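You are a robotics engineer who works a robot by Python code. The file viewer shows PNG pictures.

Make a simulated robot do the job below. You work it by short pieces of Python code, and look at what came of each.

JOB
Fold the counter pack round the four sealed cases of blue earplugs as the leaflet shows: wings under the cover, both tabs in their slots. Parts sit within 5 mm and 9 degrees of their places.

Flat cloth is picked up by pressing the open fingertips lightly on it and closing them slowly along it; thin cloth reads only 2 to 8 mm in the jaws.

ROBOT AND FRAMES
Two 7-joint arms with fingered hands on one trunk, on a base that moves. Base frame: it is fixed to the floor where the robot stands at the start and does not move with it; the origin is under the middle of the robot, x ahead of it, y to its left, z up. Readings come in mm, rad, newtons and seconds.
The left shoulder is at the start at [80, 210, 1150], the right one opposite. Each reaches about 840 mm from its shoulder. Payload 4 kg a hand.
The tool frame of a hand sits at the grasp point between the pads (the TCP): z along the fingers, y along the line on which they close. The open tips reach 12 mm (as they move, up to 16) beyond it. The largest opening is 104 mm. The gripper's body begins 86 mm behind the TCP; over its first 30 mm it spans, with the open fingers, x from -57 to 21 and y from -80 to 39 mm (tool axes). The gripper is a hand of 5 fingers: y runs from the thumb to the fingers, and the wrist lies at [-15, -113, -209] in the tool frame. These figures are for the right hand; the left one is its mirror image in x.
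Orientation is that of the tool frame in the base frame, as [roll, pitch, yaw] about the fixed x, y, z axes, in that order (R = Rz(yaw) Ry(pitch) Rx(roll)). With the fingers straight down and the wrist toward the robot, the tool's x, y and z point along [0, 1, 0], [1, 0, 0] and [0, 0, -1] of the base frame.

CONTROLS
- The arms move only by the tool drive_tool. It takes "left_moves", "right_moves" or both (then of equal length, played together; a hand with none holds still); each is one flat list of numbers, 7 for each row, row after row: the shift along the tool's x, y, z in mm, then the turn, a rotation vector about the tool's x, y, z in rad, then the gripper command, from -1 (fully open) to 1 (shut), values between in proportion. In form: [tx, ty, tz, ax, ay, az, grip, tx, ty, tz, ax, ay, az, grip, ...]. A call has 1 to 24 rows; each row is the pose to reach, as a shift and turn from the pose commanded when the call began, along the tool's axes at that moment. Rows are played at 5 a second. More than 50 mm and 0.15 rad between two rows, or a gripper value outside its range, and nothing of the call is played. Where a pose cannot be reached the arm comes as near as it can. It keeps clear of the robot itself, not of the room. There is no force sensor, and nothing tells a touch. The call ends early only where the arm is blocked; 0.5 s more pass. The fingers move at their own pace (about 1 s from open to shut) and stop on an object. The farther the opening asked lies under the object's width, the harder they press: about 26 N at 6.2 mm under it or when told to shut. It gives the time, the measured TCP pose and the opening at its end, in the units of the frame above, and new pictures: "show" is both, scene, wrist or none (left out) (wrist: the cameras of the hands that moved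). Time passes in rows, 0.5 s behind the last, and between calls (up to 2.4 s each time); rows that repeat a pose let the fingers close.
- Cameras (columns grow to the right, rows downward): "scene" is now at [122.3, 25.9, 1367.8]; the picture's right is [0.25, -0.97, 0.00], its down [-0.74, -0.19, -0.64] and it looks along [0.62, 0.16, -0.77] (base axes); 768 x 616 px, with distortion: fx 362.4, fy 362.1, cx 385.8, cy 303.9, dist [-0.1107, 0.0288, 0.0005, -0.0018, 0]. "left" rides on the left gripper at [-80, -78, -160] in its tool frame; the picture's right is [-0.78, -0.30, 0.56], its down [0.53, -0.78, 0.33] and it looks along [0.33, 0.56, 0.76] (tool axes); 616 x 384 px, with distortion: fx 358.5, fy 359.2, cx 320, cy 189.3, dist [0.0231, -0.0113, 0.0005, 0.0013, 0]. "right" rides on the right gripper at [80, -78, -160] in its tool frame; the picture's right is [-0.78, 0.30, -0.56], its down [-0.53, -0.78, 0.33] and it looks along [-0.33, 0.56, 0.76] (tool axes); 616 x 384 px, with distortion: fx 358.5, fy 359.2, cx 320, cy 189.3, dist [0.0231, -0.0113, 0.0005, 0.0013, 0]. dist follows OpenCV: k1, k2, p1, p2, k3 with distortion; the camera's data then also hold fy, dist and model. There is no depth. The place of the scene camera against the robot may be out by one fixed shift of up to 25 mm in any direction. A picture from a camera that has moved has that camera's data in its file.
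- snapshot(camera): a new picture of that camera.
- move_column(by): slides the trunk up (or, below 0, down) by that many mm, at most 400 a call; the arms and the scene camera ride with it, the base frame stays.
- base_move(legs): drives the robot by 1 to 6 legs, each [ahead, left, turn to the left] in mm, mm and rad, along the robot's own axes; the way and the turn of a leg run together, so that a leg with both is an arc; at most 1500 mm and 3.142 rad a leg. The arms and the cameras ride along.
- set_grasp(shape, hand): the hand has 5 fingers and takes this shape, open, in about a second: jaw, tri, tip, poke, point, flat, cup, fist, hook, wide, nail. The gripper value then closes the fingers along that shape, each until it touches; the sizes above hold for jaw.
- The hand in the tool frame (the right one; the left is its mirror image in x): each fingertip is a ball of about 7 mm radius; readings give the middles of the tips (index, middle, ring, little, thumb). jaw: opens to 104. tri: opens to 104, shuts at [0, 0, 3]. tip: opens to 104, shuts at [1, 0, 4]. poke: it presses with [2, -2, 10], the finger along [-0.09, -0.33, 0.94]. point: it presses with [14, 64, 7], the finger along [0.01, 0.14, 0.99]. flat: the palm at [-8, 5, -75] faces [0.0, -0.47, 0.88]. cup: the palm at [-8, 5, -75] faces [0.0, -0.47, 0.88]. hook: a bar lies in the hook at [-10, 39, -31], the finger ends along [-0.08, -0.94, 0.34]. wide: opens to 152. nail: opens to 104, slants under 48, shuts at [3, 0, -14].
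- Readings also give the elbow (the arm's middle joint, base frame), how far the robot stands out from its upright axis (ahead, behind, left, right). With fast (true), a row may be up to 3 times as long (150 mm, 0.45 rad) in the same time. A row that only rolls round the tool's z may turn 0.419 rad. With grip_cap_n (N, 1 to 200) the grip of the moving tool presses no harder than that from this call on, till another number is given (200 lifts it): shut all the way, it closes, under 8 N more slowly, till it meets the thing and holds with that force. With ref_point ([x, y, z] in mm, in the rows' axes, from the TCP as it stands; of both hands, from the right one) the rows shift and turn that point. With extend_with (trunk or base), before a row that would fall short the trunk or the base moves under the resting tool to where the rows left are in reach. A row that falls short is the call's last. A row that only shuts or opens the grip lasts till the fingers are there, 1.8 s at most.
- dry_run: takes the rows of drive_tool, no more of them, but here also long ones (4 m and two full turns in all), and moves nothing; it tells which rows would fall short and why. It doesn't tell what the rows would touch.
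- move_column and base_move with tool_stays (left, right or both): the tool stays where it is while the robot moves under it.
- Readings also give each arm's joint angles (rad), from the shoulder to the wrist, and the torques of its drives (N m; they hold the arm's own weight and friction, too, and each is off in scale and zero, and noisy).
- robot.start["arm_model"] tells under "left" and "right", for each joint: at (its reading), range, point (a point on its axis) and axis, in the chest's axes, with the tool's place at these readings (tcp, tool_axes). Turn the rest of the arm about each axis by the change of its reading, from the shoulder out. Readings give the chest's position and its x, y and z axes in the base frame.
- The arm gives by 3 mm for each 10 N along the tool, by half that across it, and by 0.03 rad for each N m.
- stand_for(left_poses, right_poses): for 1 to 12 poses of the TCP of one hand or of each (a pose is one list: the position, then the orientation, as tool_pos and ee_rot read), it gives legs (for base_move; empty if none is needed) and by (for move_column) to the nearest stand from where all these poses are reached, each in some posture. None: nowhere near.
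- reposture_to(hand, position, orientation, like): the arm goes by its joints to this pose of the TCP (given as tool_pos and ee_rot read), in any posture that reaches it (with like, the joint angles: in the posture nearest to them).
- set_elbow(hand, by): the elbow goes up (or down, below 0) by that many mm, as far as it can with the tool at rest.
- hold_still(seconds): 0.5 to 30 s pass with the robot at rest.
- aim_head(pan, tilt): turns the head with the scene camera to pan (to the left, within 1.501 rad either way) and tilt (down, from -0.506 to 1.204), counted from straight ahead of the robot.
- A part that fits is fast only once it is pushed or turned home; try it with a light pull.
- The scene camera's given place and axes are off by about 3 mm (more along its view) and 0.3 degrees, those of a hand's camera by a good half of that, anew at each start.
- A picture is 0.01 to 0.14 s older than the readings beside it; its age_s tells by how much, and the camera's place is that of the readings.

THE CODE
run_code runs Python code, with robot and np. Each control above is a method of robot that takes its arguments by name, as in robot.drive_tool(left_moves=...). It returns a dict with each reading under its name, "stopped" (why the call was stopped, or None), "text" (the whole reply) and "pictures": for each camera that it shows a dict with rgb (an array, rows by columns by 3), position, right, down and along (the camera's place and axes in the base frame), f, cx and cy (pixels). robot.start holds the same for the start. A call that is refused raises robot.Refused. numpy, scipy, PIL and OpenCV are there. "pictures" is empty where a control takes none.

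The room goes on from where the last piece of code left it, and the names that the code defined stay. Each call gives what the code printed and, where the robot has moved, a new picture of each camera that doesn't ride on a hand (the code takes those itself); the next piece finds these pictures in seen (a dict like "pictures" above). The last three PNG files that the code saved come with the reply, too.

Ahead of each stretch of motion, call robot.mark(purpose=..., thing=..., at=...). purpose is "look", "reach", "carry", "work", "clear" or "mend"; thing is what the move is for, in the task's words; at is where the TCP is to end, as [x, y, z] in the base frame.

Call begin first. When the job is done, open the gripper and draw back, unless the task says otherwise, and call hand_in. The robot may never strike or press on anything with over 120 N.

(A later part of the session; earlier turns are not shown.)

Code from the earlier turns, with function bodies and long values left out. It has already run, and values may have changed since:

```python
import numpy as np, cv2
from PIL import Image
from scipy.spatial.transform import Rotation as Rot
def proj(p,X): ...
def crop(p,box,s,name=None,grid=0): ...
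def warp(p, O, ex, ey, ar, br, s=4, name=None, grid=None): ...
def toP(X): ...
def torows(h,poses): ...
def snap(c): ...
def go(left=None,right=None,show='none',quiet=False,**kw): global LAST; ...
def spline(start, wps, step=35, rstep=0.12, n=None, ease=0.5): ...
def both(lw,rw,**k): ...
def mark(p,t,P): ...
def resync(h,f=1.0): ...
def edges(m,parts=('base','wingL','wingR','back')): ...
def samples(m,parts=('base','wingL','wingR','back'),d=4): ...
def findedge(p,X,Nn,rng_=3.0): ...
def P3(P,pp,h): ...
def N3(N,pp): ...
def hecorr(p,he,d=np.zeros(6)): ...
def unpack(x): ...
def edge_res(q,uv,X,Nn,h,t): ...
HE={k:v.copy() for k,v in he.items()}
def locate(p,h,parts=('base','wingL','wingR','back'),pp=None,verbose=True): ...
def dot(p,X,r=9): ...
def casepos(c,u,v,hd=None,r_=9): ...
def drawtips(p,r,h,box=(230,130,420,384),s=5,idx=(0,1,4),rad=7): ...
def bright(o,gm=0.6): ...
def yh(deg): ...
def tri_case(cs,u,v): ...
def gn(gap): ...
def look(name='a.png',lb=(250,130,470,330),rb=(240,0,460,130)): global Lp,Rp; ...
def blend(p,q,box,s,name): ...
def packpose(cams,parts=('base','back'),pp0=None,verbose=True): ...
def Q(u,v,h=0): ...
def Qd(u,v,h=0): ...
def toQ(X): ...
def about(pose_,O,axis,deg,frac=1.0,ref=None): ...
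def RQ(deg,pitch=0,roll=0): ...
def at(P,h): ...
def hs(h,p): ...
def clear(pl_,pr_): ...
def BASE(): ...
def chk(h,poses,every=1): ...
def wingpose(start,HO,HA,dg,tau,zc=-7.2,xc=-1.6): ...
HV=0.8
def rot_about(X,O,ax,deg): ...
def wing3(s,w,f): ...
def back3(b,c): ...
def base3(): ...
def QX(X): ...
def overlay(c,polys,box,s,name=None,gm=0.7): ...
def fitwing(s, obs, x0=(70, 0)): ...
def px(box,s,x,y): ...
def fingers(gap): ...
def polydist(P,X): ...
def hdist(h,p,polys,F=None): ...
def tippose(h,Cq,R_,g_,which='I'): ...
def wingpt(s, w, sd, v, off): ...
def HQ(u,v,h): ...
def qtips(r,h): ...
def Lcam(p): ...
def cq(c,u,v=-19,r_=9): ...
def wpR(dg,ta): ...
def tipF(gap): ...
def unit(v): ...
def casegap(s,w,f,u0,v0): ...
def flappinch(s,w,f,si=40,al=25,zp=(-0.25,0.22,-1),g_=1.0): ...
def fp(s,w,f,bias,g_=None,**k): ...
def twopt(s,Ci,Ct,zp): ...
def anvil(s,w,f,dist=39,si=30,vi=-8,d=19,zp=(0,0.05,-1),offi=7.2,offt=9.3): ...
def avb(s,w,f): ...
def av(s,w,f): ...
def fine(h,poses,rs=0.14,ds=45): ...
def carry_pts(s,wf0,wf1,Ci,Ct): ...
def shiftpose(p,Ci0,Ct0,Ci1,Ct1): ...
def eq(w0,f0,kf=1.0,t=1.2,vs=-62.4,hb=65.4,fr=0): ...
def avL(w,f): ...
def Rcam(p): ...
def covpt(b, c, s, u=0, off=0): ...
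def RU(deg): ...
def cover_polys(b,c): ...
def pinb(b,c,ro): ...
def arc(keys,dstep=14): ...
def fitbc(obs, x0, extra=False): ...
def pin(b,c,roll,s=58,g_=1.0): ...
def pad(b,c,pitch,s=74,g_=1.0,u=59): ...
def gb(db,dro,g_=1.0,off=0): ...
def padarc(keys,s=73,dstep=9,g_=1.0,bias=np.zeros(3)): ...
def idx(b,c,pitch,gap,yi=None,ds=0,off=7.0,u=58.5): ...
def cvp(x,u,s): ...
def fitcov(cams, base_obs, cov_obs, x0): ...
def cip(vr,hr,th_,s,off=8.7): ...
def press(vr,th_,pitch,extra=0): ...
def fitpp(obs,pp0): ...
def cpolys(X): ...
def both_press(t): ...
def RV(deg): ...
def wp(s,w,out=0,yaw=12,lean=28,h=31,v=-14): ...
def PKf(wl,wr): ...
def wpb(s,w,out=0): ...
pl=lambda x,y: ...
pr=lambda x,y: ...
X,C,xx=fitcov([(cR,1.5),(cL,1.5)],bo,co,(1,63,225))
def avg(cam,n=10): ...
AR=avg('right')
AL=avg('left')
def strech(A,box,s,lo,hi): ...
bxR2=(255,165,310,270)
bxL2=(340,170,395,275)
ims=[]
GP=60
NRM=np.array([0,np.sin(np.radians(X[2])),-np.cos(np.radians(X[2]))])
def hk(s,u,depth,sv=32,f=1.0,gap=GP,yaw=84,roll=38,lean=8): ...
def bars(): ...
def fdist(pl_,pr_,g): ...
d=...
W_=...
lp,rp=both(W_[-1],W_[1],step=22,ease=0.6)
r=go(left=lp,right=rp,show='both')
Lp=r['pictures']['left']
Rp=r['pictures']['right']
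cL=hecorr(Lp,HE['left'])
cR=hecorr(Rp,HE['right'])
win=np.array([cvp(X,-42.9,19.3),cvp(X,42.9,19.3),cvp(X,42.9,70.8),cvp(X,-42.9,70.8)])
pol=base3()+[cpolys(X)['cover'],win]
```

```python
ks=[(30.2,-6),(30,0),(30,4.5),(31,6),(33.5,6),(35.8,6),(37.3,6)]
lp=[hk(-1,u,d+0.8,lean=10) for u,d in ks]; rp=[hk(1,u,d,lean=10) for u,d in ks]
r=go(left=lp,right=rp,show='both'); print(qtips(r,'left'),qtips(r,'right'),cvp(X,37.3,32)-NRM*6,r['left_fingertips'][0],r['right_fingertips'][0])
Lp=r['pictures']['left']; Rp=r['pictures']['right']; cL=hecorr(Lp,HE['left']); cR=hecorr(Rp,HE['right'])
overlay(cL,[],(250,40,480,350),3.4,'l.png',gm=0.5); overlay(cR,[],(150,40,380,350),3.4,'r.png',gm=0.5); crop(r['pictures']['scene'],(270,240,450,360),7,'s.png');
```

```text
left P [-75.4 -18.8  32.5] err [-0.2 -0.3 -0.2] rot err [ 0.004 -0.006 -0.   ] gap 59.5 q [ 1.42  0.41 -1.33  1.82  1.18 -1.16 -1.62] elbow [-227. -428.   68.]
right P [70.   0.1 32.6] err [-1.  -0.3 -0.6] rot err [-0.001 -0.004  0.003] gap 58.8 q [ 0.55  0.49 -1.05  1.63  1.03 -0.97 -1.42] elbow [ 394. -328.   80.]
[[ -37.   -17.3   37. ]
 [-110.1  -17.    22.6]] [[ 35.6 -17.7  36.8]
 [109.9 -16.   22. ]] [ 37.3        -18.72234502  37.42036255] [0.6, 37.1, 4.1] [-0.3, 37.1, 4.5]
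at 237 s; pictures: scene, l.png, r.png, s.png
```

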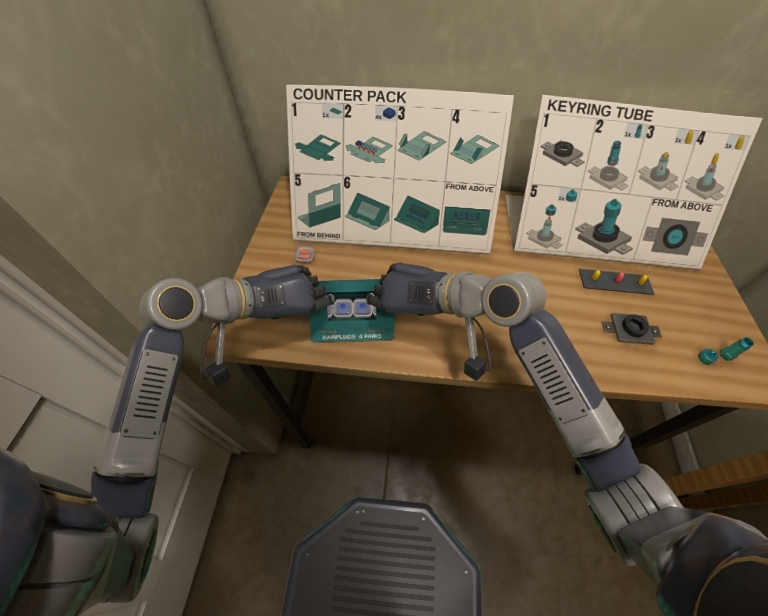

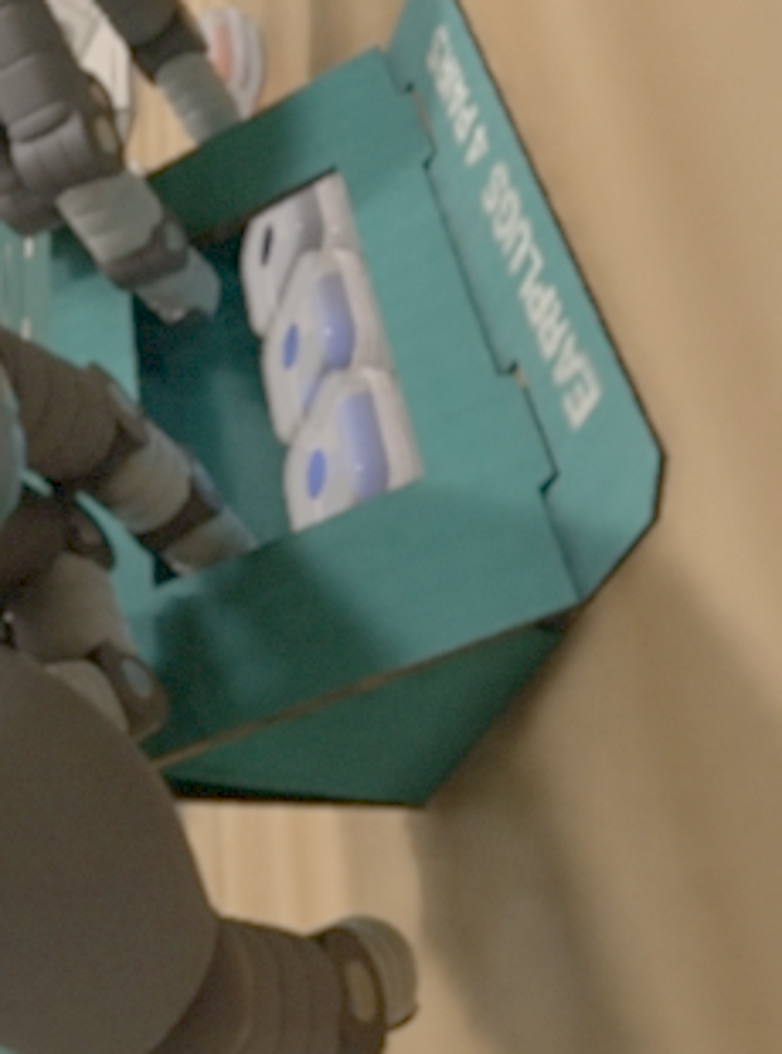

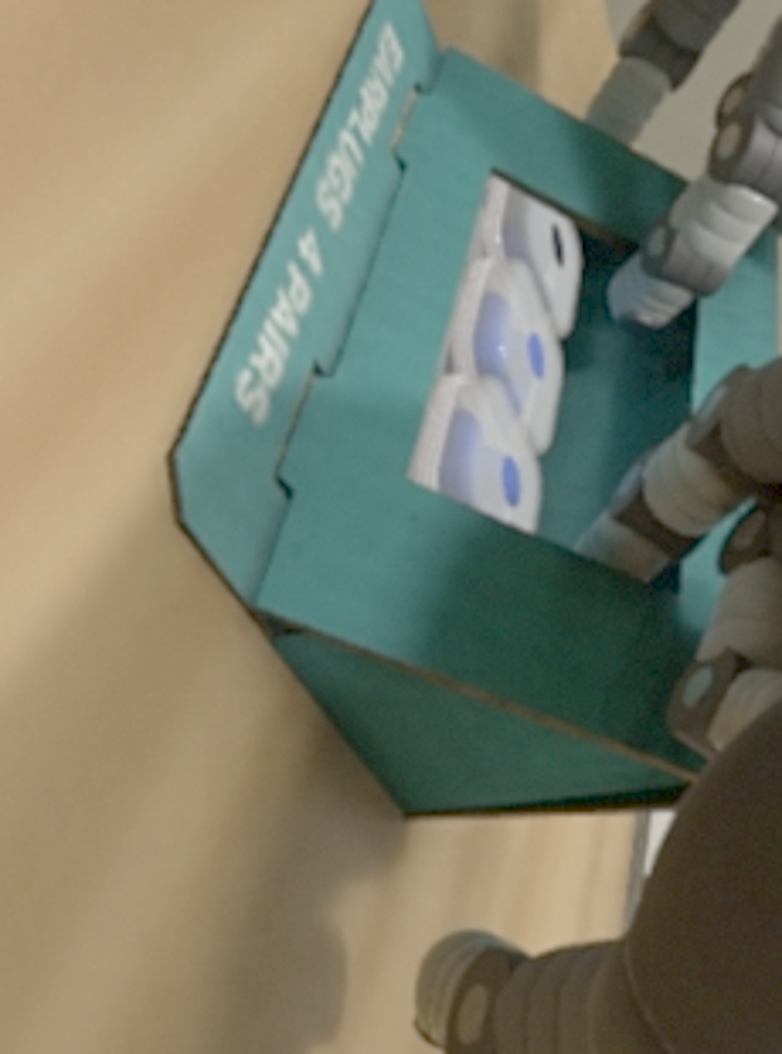

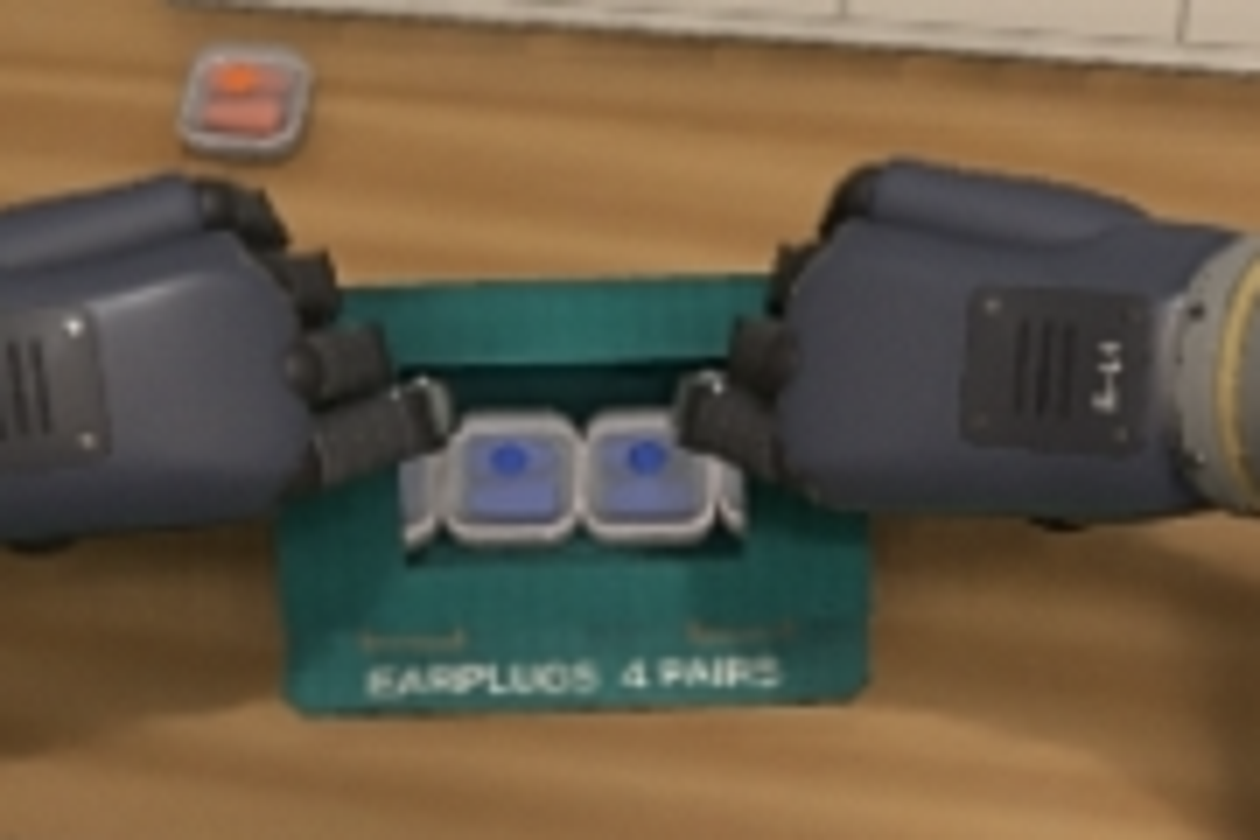

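```python
def wingview(Lp,Rp,name='a.png',box=((280,235,400,300),(250,235,370,300))):
    ims=[]
    for A,bx,c,s in ((Lp,box[0],hecorr(Lp,HE['left']),-1),(Rp,box[1],hecorr(Rp,HE['right']),1)):
        o=strech(A['rgb'],bx,10,0,90)
        for w,col in ((90,(255,255,0)),(95,(255,0,255)),(100,(255,0,0))):
            for hh in (0,10,20,30,40):
                uv=(proj(c,QX(wingpt(s,w,hh,-0.5,0.7)))[0]+0.5-np.array(bx[:2]))*10; cv2.circle(o,tuple(int(k) for k in uv),2,col,-1)
        ims.append(o)
    Image.fromarray(np.vstack(ims)).save(name)
wingview(Lp,Rp)
```

```text
at 237 s; pictures: a.png
```

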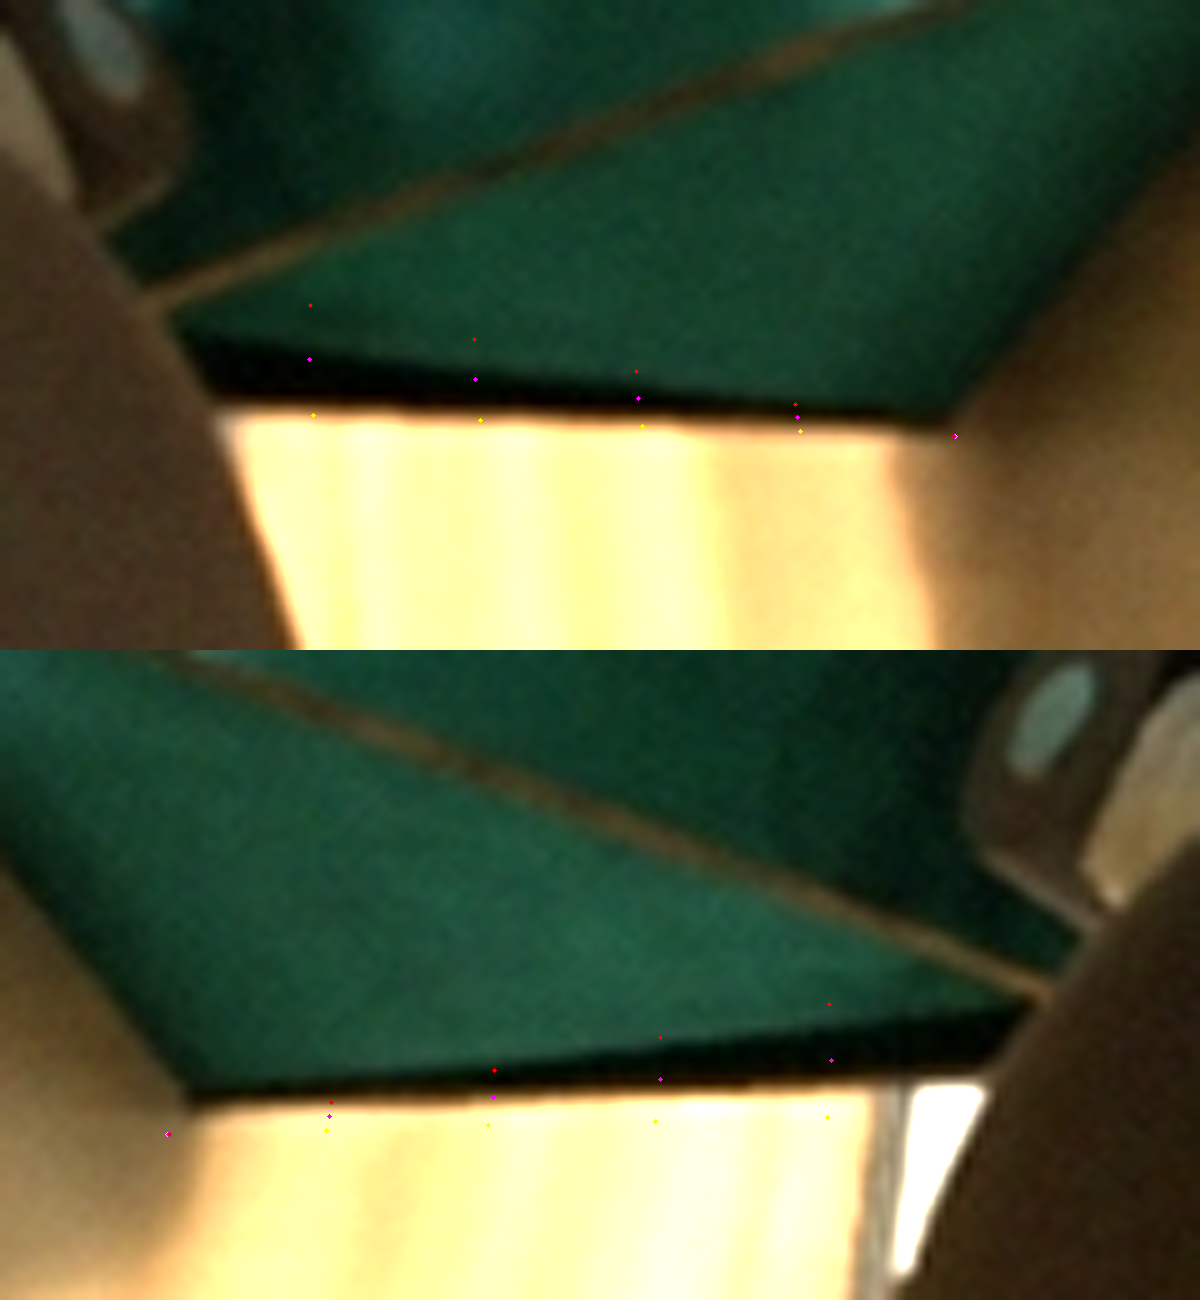

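```python
ks=[(38.5,6),(39.5,6)]
lp=[hk(-1,u,d+0.8,lean=10) for u,d in ks]; rp=[hk(1,u,d,lean=10) for u,d in ks]
r=go(left=lp,right=rp,show='both'); print(qtips(r,'left'),qtips(r,'right'),r['left_fingertips'][0],r['right_fingertips'][0])
Lp=r['pictures']['left']; Rp=r['pictures']['right']; wingview(Lp,Rp)
Image.fromarray(np.hstack([overlay(Lp,[],(250,40,480,300),3,gm=0.5),overlay(Rp,[],(150,40,380,300),3,gm=0.5)])).save('l.png')
```

```text
left P [-79.  -18.7  32.6] err [-1.6  0.1 -0.1] rot err [ 0.004 -0.006 -0.   ] gap 60.9 q [ 1.42  0.41 -1.33  1.82  1.19 -1.17 -1.62] elbow [-227. -428.   68.]
right P [73.7  0.1 33.7] err [ 0.5 -0.6  0.5] rot err [-0.001 -0.004  0.003] gap 60.7 q [ 0.56  0.49 -1.05  1.64  1.03 -0.97 -1.43] elbow [ 396. -327.   78.]
[[ -40.3  -17.1   37.1]
 [-113.6  -16.4   22.7]] [[ 38.1 -18.8  38.9]
 [113.2 -18.   24.2]] [0.3, 37.3, 3.9] [-0.3, 38.5, 3.6]
at 237 s; pictures: scene, a.png, l.png
```

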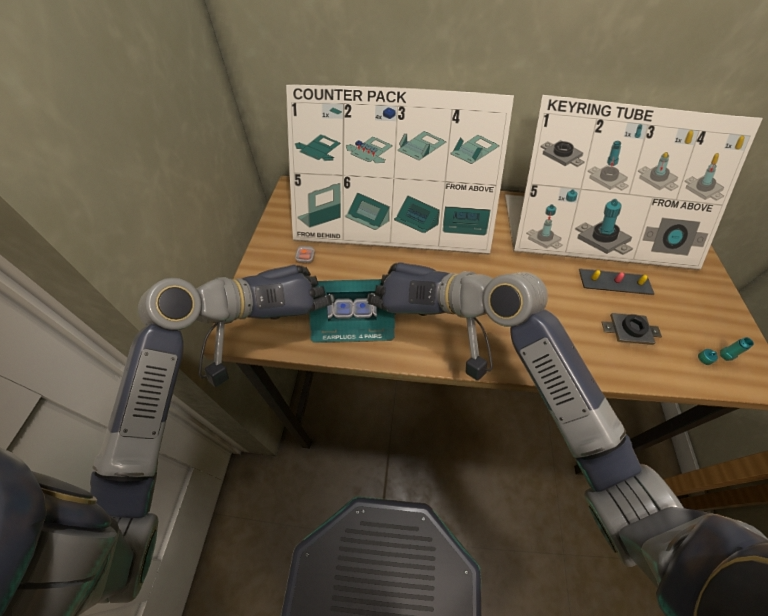

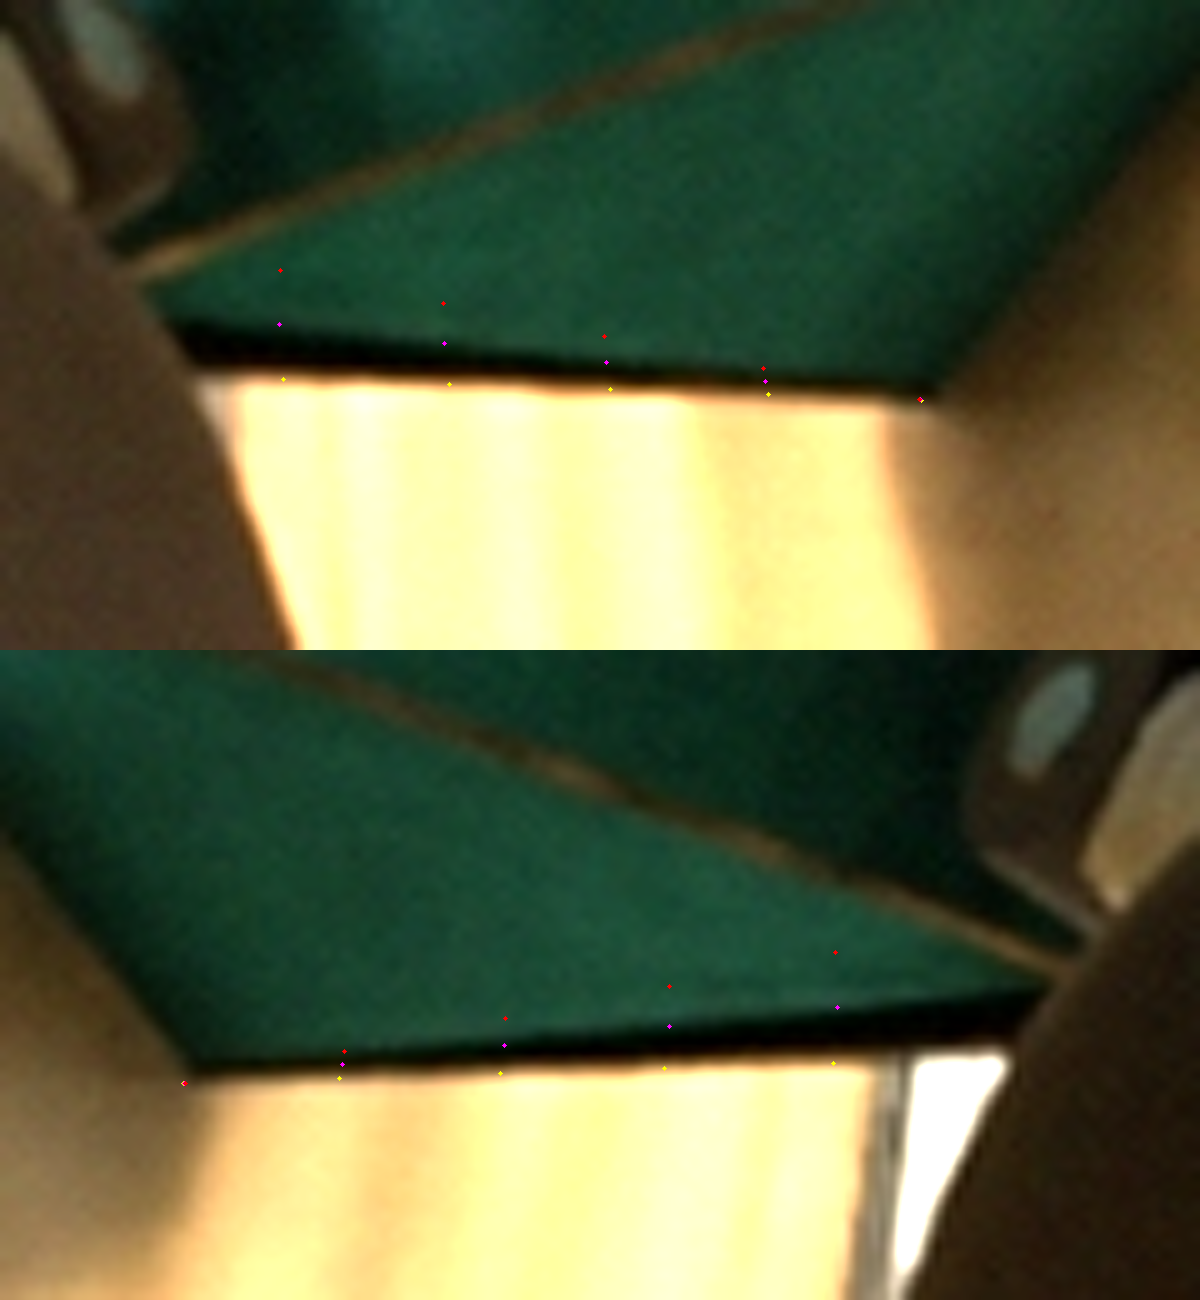

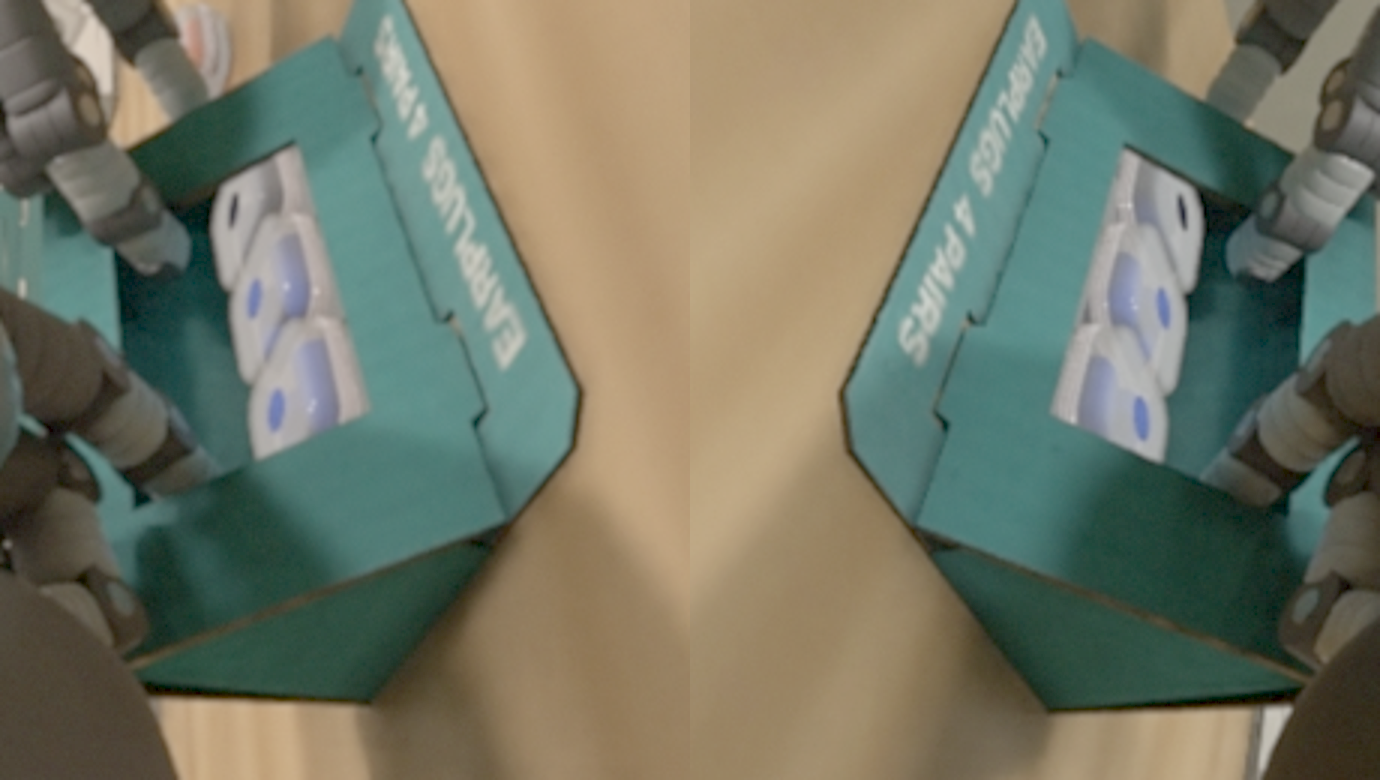

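```python
def endp(s): return (Q(s*135,-95,125),RV(s*14)@RU(22)@RQ(s*60),-1.0)
pre_=[(36,6),(32.5,5),(31,0),(31,-8)]
lp=[hk(-1,u,d+0.8,lean=10) for u,d in pre_]; rp=[hk(1,u,d,lean=10) for u,d in pre_]
l2=spline(lp[-1],[hk(-1,36,-32,lean=10),endp(-1)],step=28,ease=0.5); r2=spline(rp[-1],[hk(1,36,-32,lean=10),endp(1)],step=28,ease=0.5,n=len(l2))
lp+=l2; rp+=r2
print(len(lp),len(rp),[min(hdist('right',b,bars(),tipF((1-b[2])*52)).values()) for b in rp],[fdist(a,b,(1-a[2])*52) for a,b in zip(lp,rp)])
S_,rr=hs('left',lp[-1]); print(toP(S_)[[0,3]].round()); chk('left',[lp[-1]],5); chk('right',[rp[-1]],5)
```

```text
12 12 [2, 5, 5, 8, 19, 32, 48, 64, 78, 88, 94, 98] [28, 21, 18, 18, 22, 34, 51, 72, 97, 124, 143, 159]
[[-164. -285.  230.]
 [-254. -238.  272.]]
[-135.  -95.  125.] z [ 0.17  0.4  -0.9 ] q [ 1.71  0.38 -1.18  2.16  1.26 -1.49 -0.91] e 0.0 elb [-210. -455.   67.] clear (154, (10, 9))
[-135.  -95.  125.] z [ 0.17  0.4  -0.9 ] q [ 1.71  0.38 -1.18  2.16  1.26 -1.49 -0.91] e 0.0 elb [-210. -455.   67.] clear (154, (10, 9))
[135. -95. 125.] z [-0.27  0.34 -0.9 ] q [ 0.73  0.37 -0.9   2.07  0.92 -1.33 -0.69] e 0.0 elb [ 388. -364.   64.] clear (155, (9, 10))
[135. -95. 125.] z [-0.27  0.34 -0.9 ] q [ 0.73  0.37 -0.9   2.07  0.92 -1.33 -0.69] e 0.0 elb [ 388. -364.   64.] clear (155, (9, 10))
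at 237 s; pictures: none, as the robot has not moved
```

```python
mark('clear','counter pack',endp(1)[0])
r=go(left=lp,right=rp,show='both')
r=robot.hold_still(seconds=3); LAST=r
Lp=snap('left'); Rp=snap('right'); Sp=snap('scene')
Image.fromarray(bright(Lp['rgb'],0.65)).resize((1232,768),Image.LANCZOS).save('l.png'); Image.fromarray(bright(Rp['rgb'],0.65)).resize((1232,768),Image.LANCZOS).save('r.png'); crop(Sp,(270,240,480,360),6,'s.png');
```

```text
left P [-125.8 -102.3  125.7] err [ 0.1 -0.6  0.7] rot err [ 0.003 -0.004 -0.005] gap 92.9 q [ 1.58  0.34 -1.05  2.16  1.23 -1.54 -0.9 ] elbow [-202. -448.   61.]
right P [140.9 -67.3 125.4] err [-0.8 -1.3  0.4] rot err [-0.004 -0.001  0.005] gap 100.2 q [ 0.77  0.38 -0.92  2.07  0.94 -1.32 -0.69] elbow [ 392. -367.   63.]
at 246 s; pictures: scene, l.png, r.png, s.png
```

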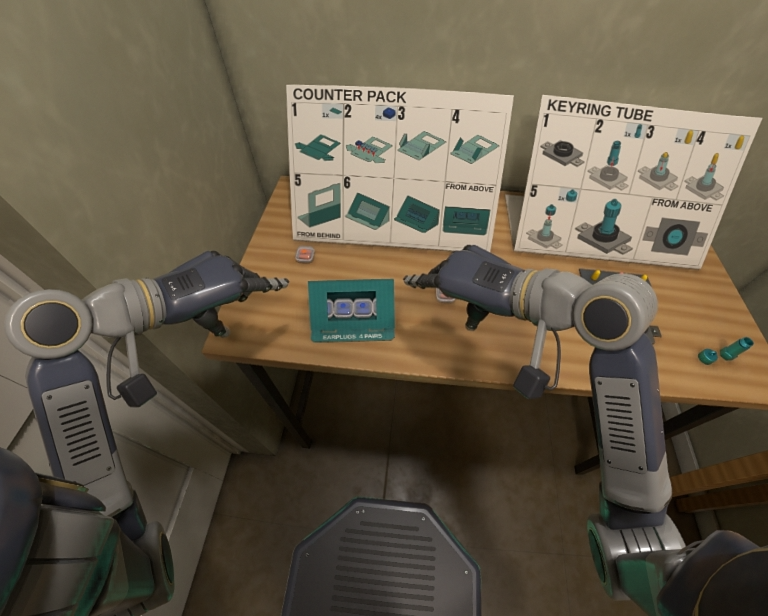

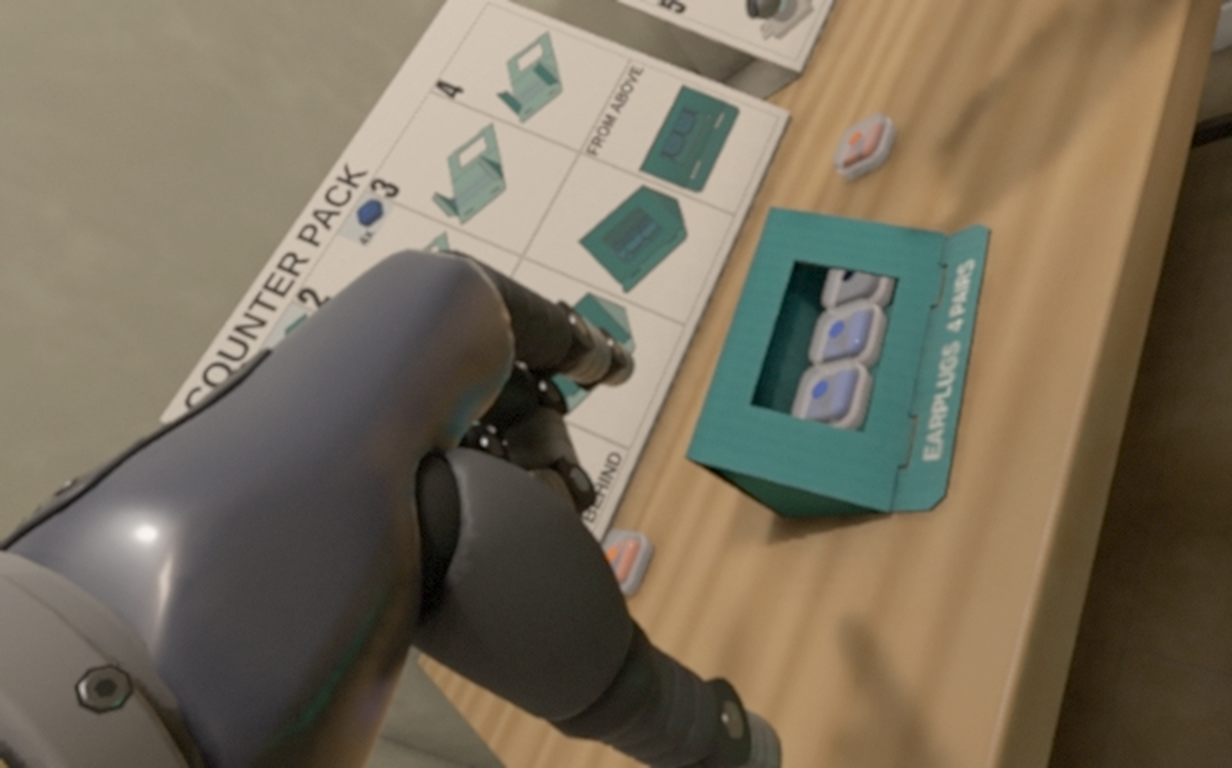

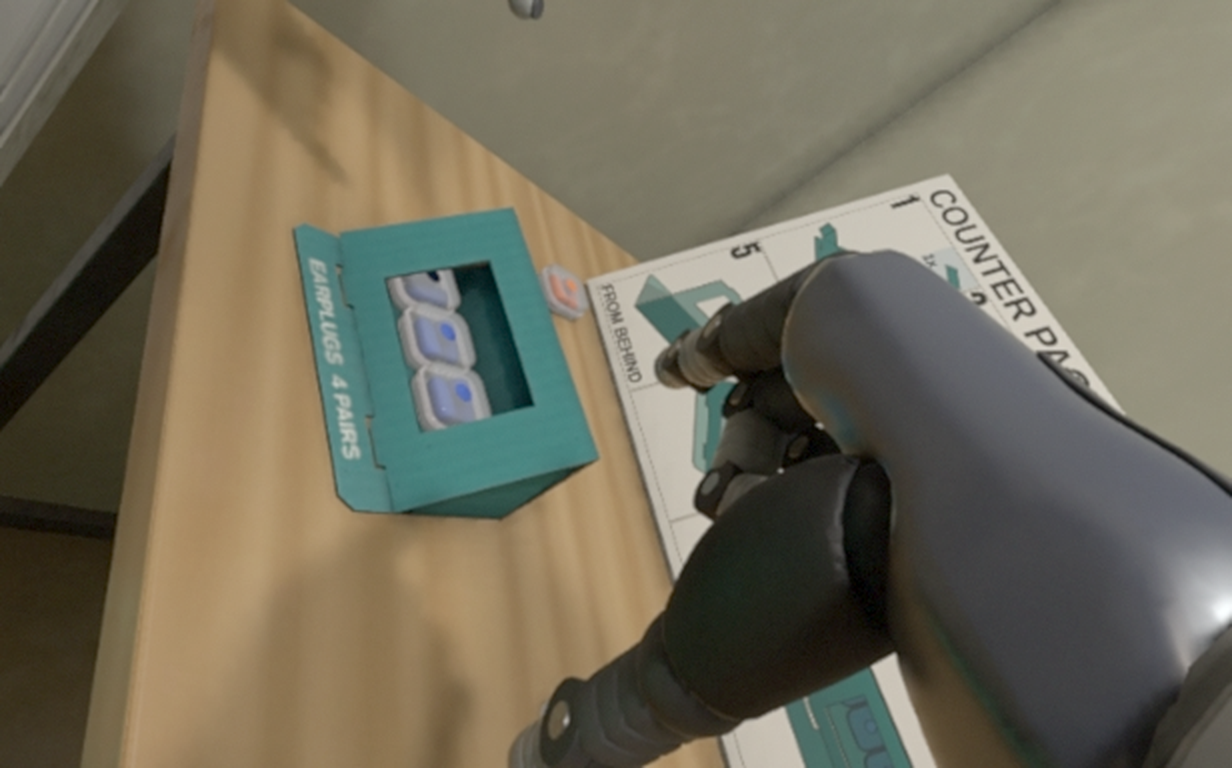

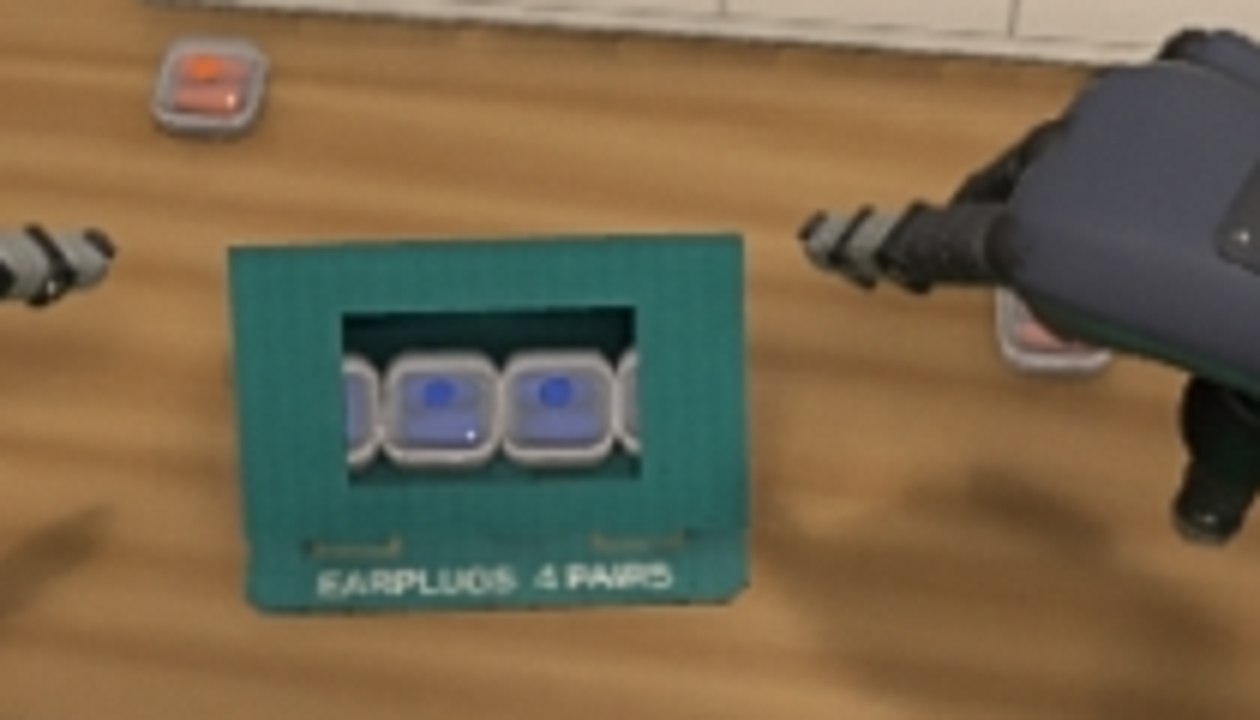

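```python
cL=hecorr(Lp,HE['left']); cR=hecorr(Rp,HE['right']); p2=lambda x,y:px((0,0),2,x,y)
bo=[(1,(68,-84.6),p2(988,230)),(1,(-68,-84.6),p2(944,499)),(1,(-74,-78.6),p2(931,510)),(0,(-68,-84.6),p2(295,228)),(0,(68,-84.6),p2(338,497)),(0,(74,-78.6),p2(353,511))]
co=[(1,(-75,0),p2(687,457)),(1,(75,0),p2(771,208)),(1,(42.9,19.3),p2(794,261)),(1,(-42.9,19.3),p2(751,404)),(1,(42.9,70.8),p2(896,277)),(1,(-42.9,70.8),p2(863,432)),
    (0,(-75,0),p2(513,208)),(0,(75,0),p2(599,459)),(0,(-42.9,19.3),p2(490,261)),(0,(42.9,19.3),p2(534,405)),(0,(-42.9,70.8),p2(386,277)),(0,(42.9,70.8),p2(420,432))]
X,C,xx=fitcov([(cR,2),(cL,2)],bo,co,(0,64,225))
print('back',np.degrees(np.arctan2(X[1],X[0]-HV)).round(1),'tab tip',cvp(X,0,91.3).round(1))
for c in C: print([cq(c,u,v,6) for u,v in ((-17,-20),(18,-21))])
ims=[warp(c,Q(0,0,17.5),Qd(1,0),Qd(0,1),(-75,75),(-50,5),7,grid=5) for c in C]
Image.fromarray(bright(np.vstack(ims),0.7)).save('w.png')
Image.fromarray(np.vstack([strech(Lp['rgb'],(335,215,485,270),8,0,110),strech(Rp['rgb'],(160,215,310,270),8,0,110)])).save('a.png')
print(LAST['left_finger_gap'],LAST['right_finger_gap'])
```

```text
ridge v,h,theta [-1.000e-01  6.440e+01  2.244e+02] cam d [array([ 1. , -1. ,  0.3]), array([-1.1, -0. ,  1.8])] res [ 0.4  0.4  0.5 -1.9 -1.   0.  -0.5  0.6 -0.2 -0.6  0.4 -0.   0.1  0.4
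  0.2 -0.2 -0.6 -0.4 -1.4  0.9  1.2  0.2  0.2  0.1 -0.2 -0.2 -0.4  0.1
  0.5 -0.5  1.2  0.7 -0.6 -0.2  0.   0.3]
back 90.8 tab tip [  0.  -65.4   0.5]
[array([-18. , -20.3]), array([ 17.4, -20.7])]
[array([-16.4, -20.6]), array([ 19.2, -21. ])]
93.7 100.2
at 246 s; pictures: w.png, a.png
```

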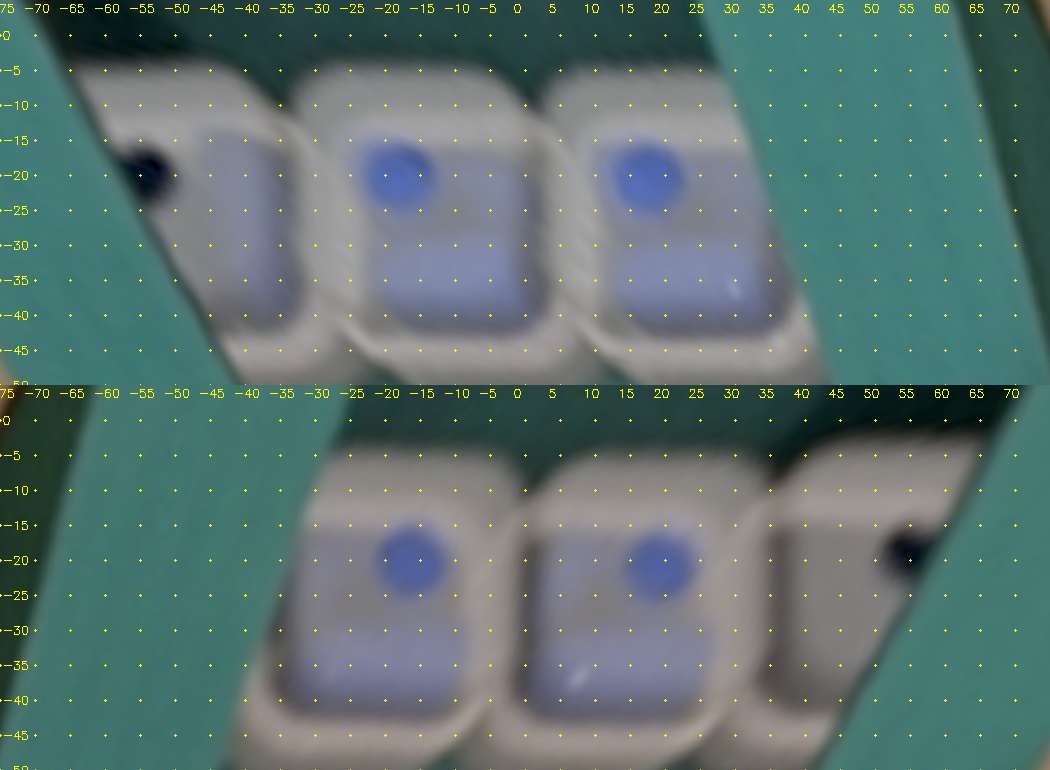

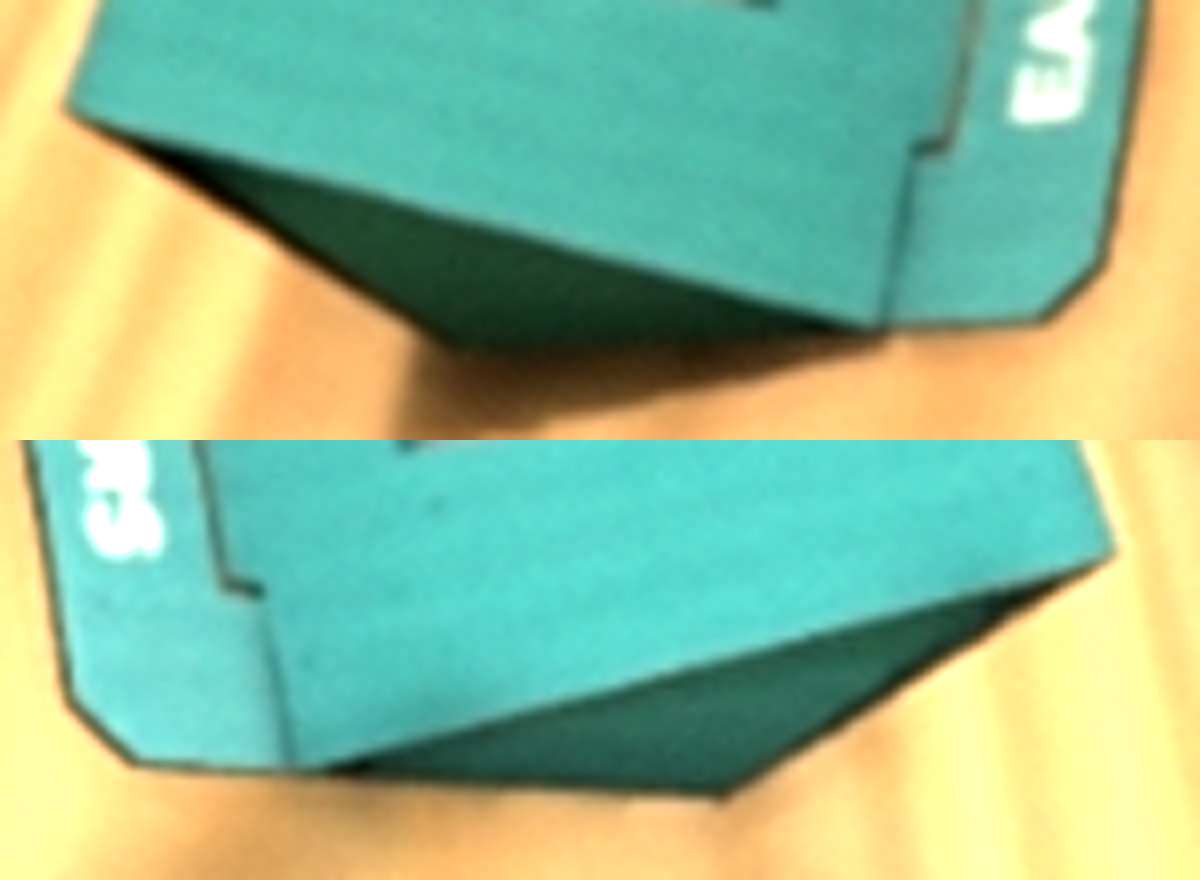

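Request:
hand_in()

```text
Handed in.
```

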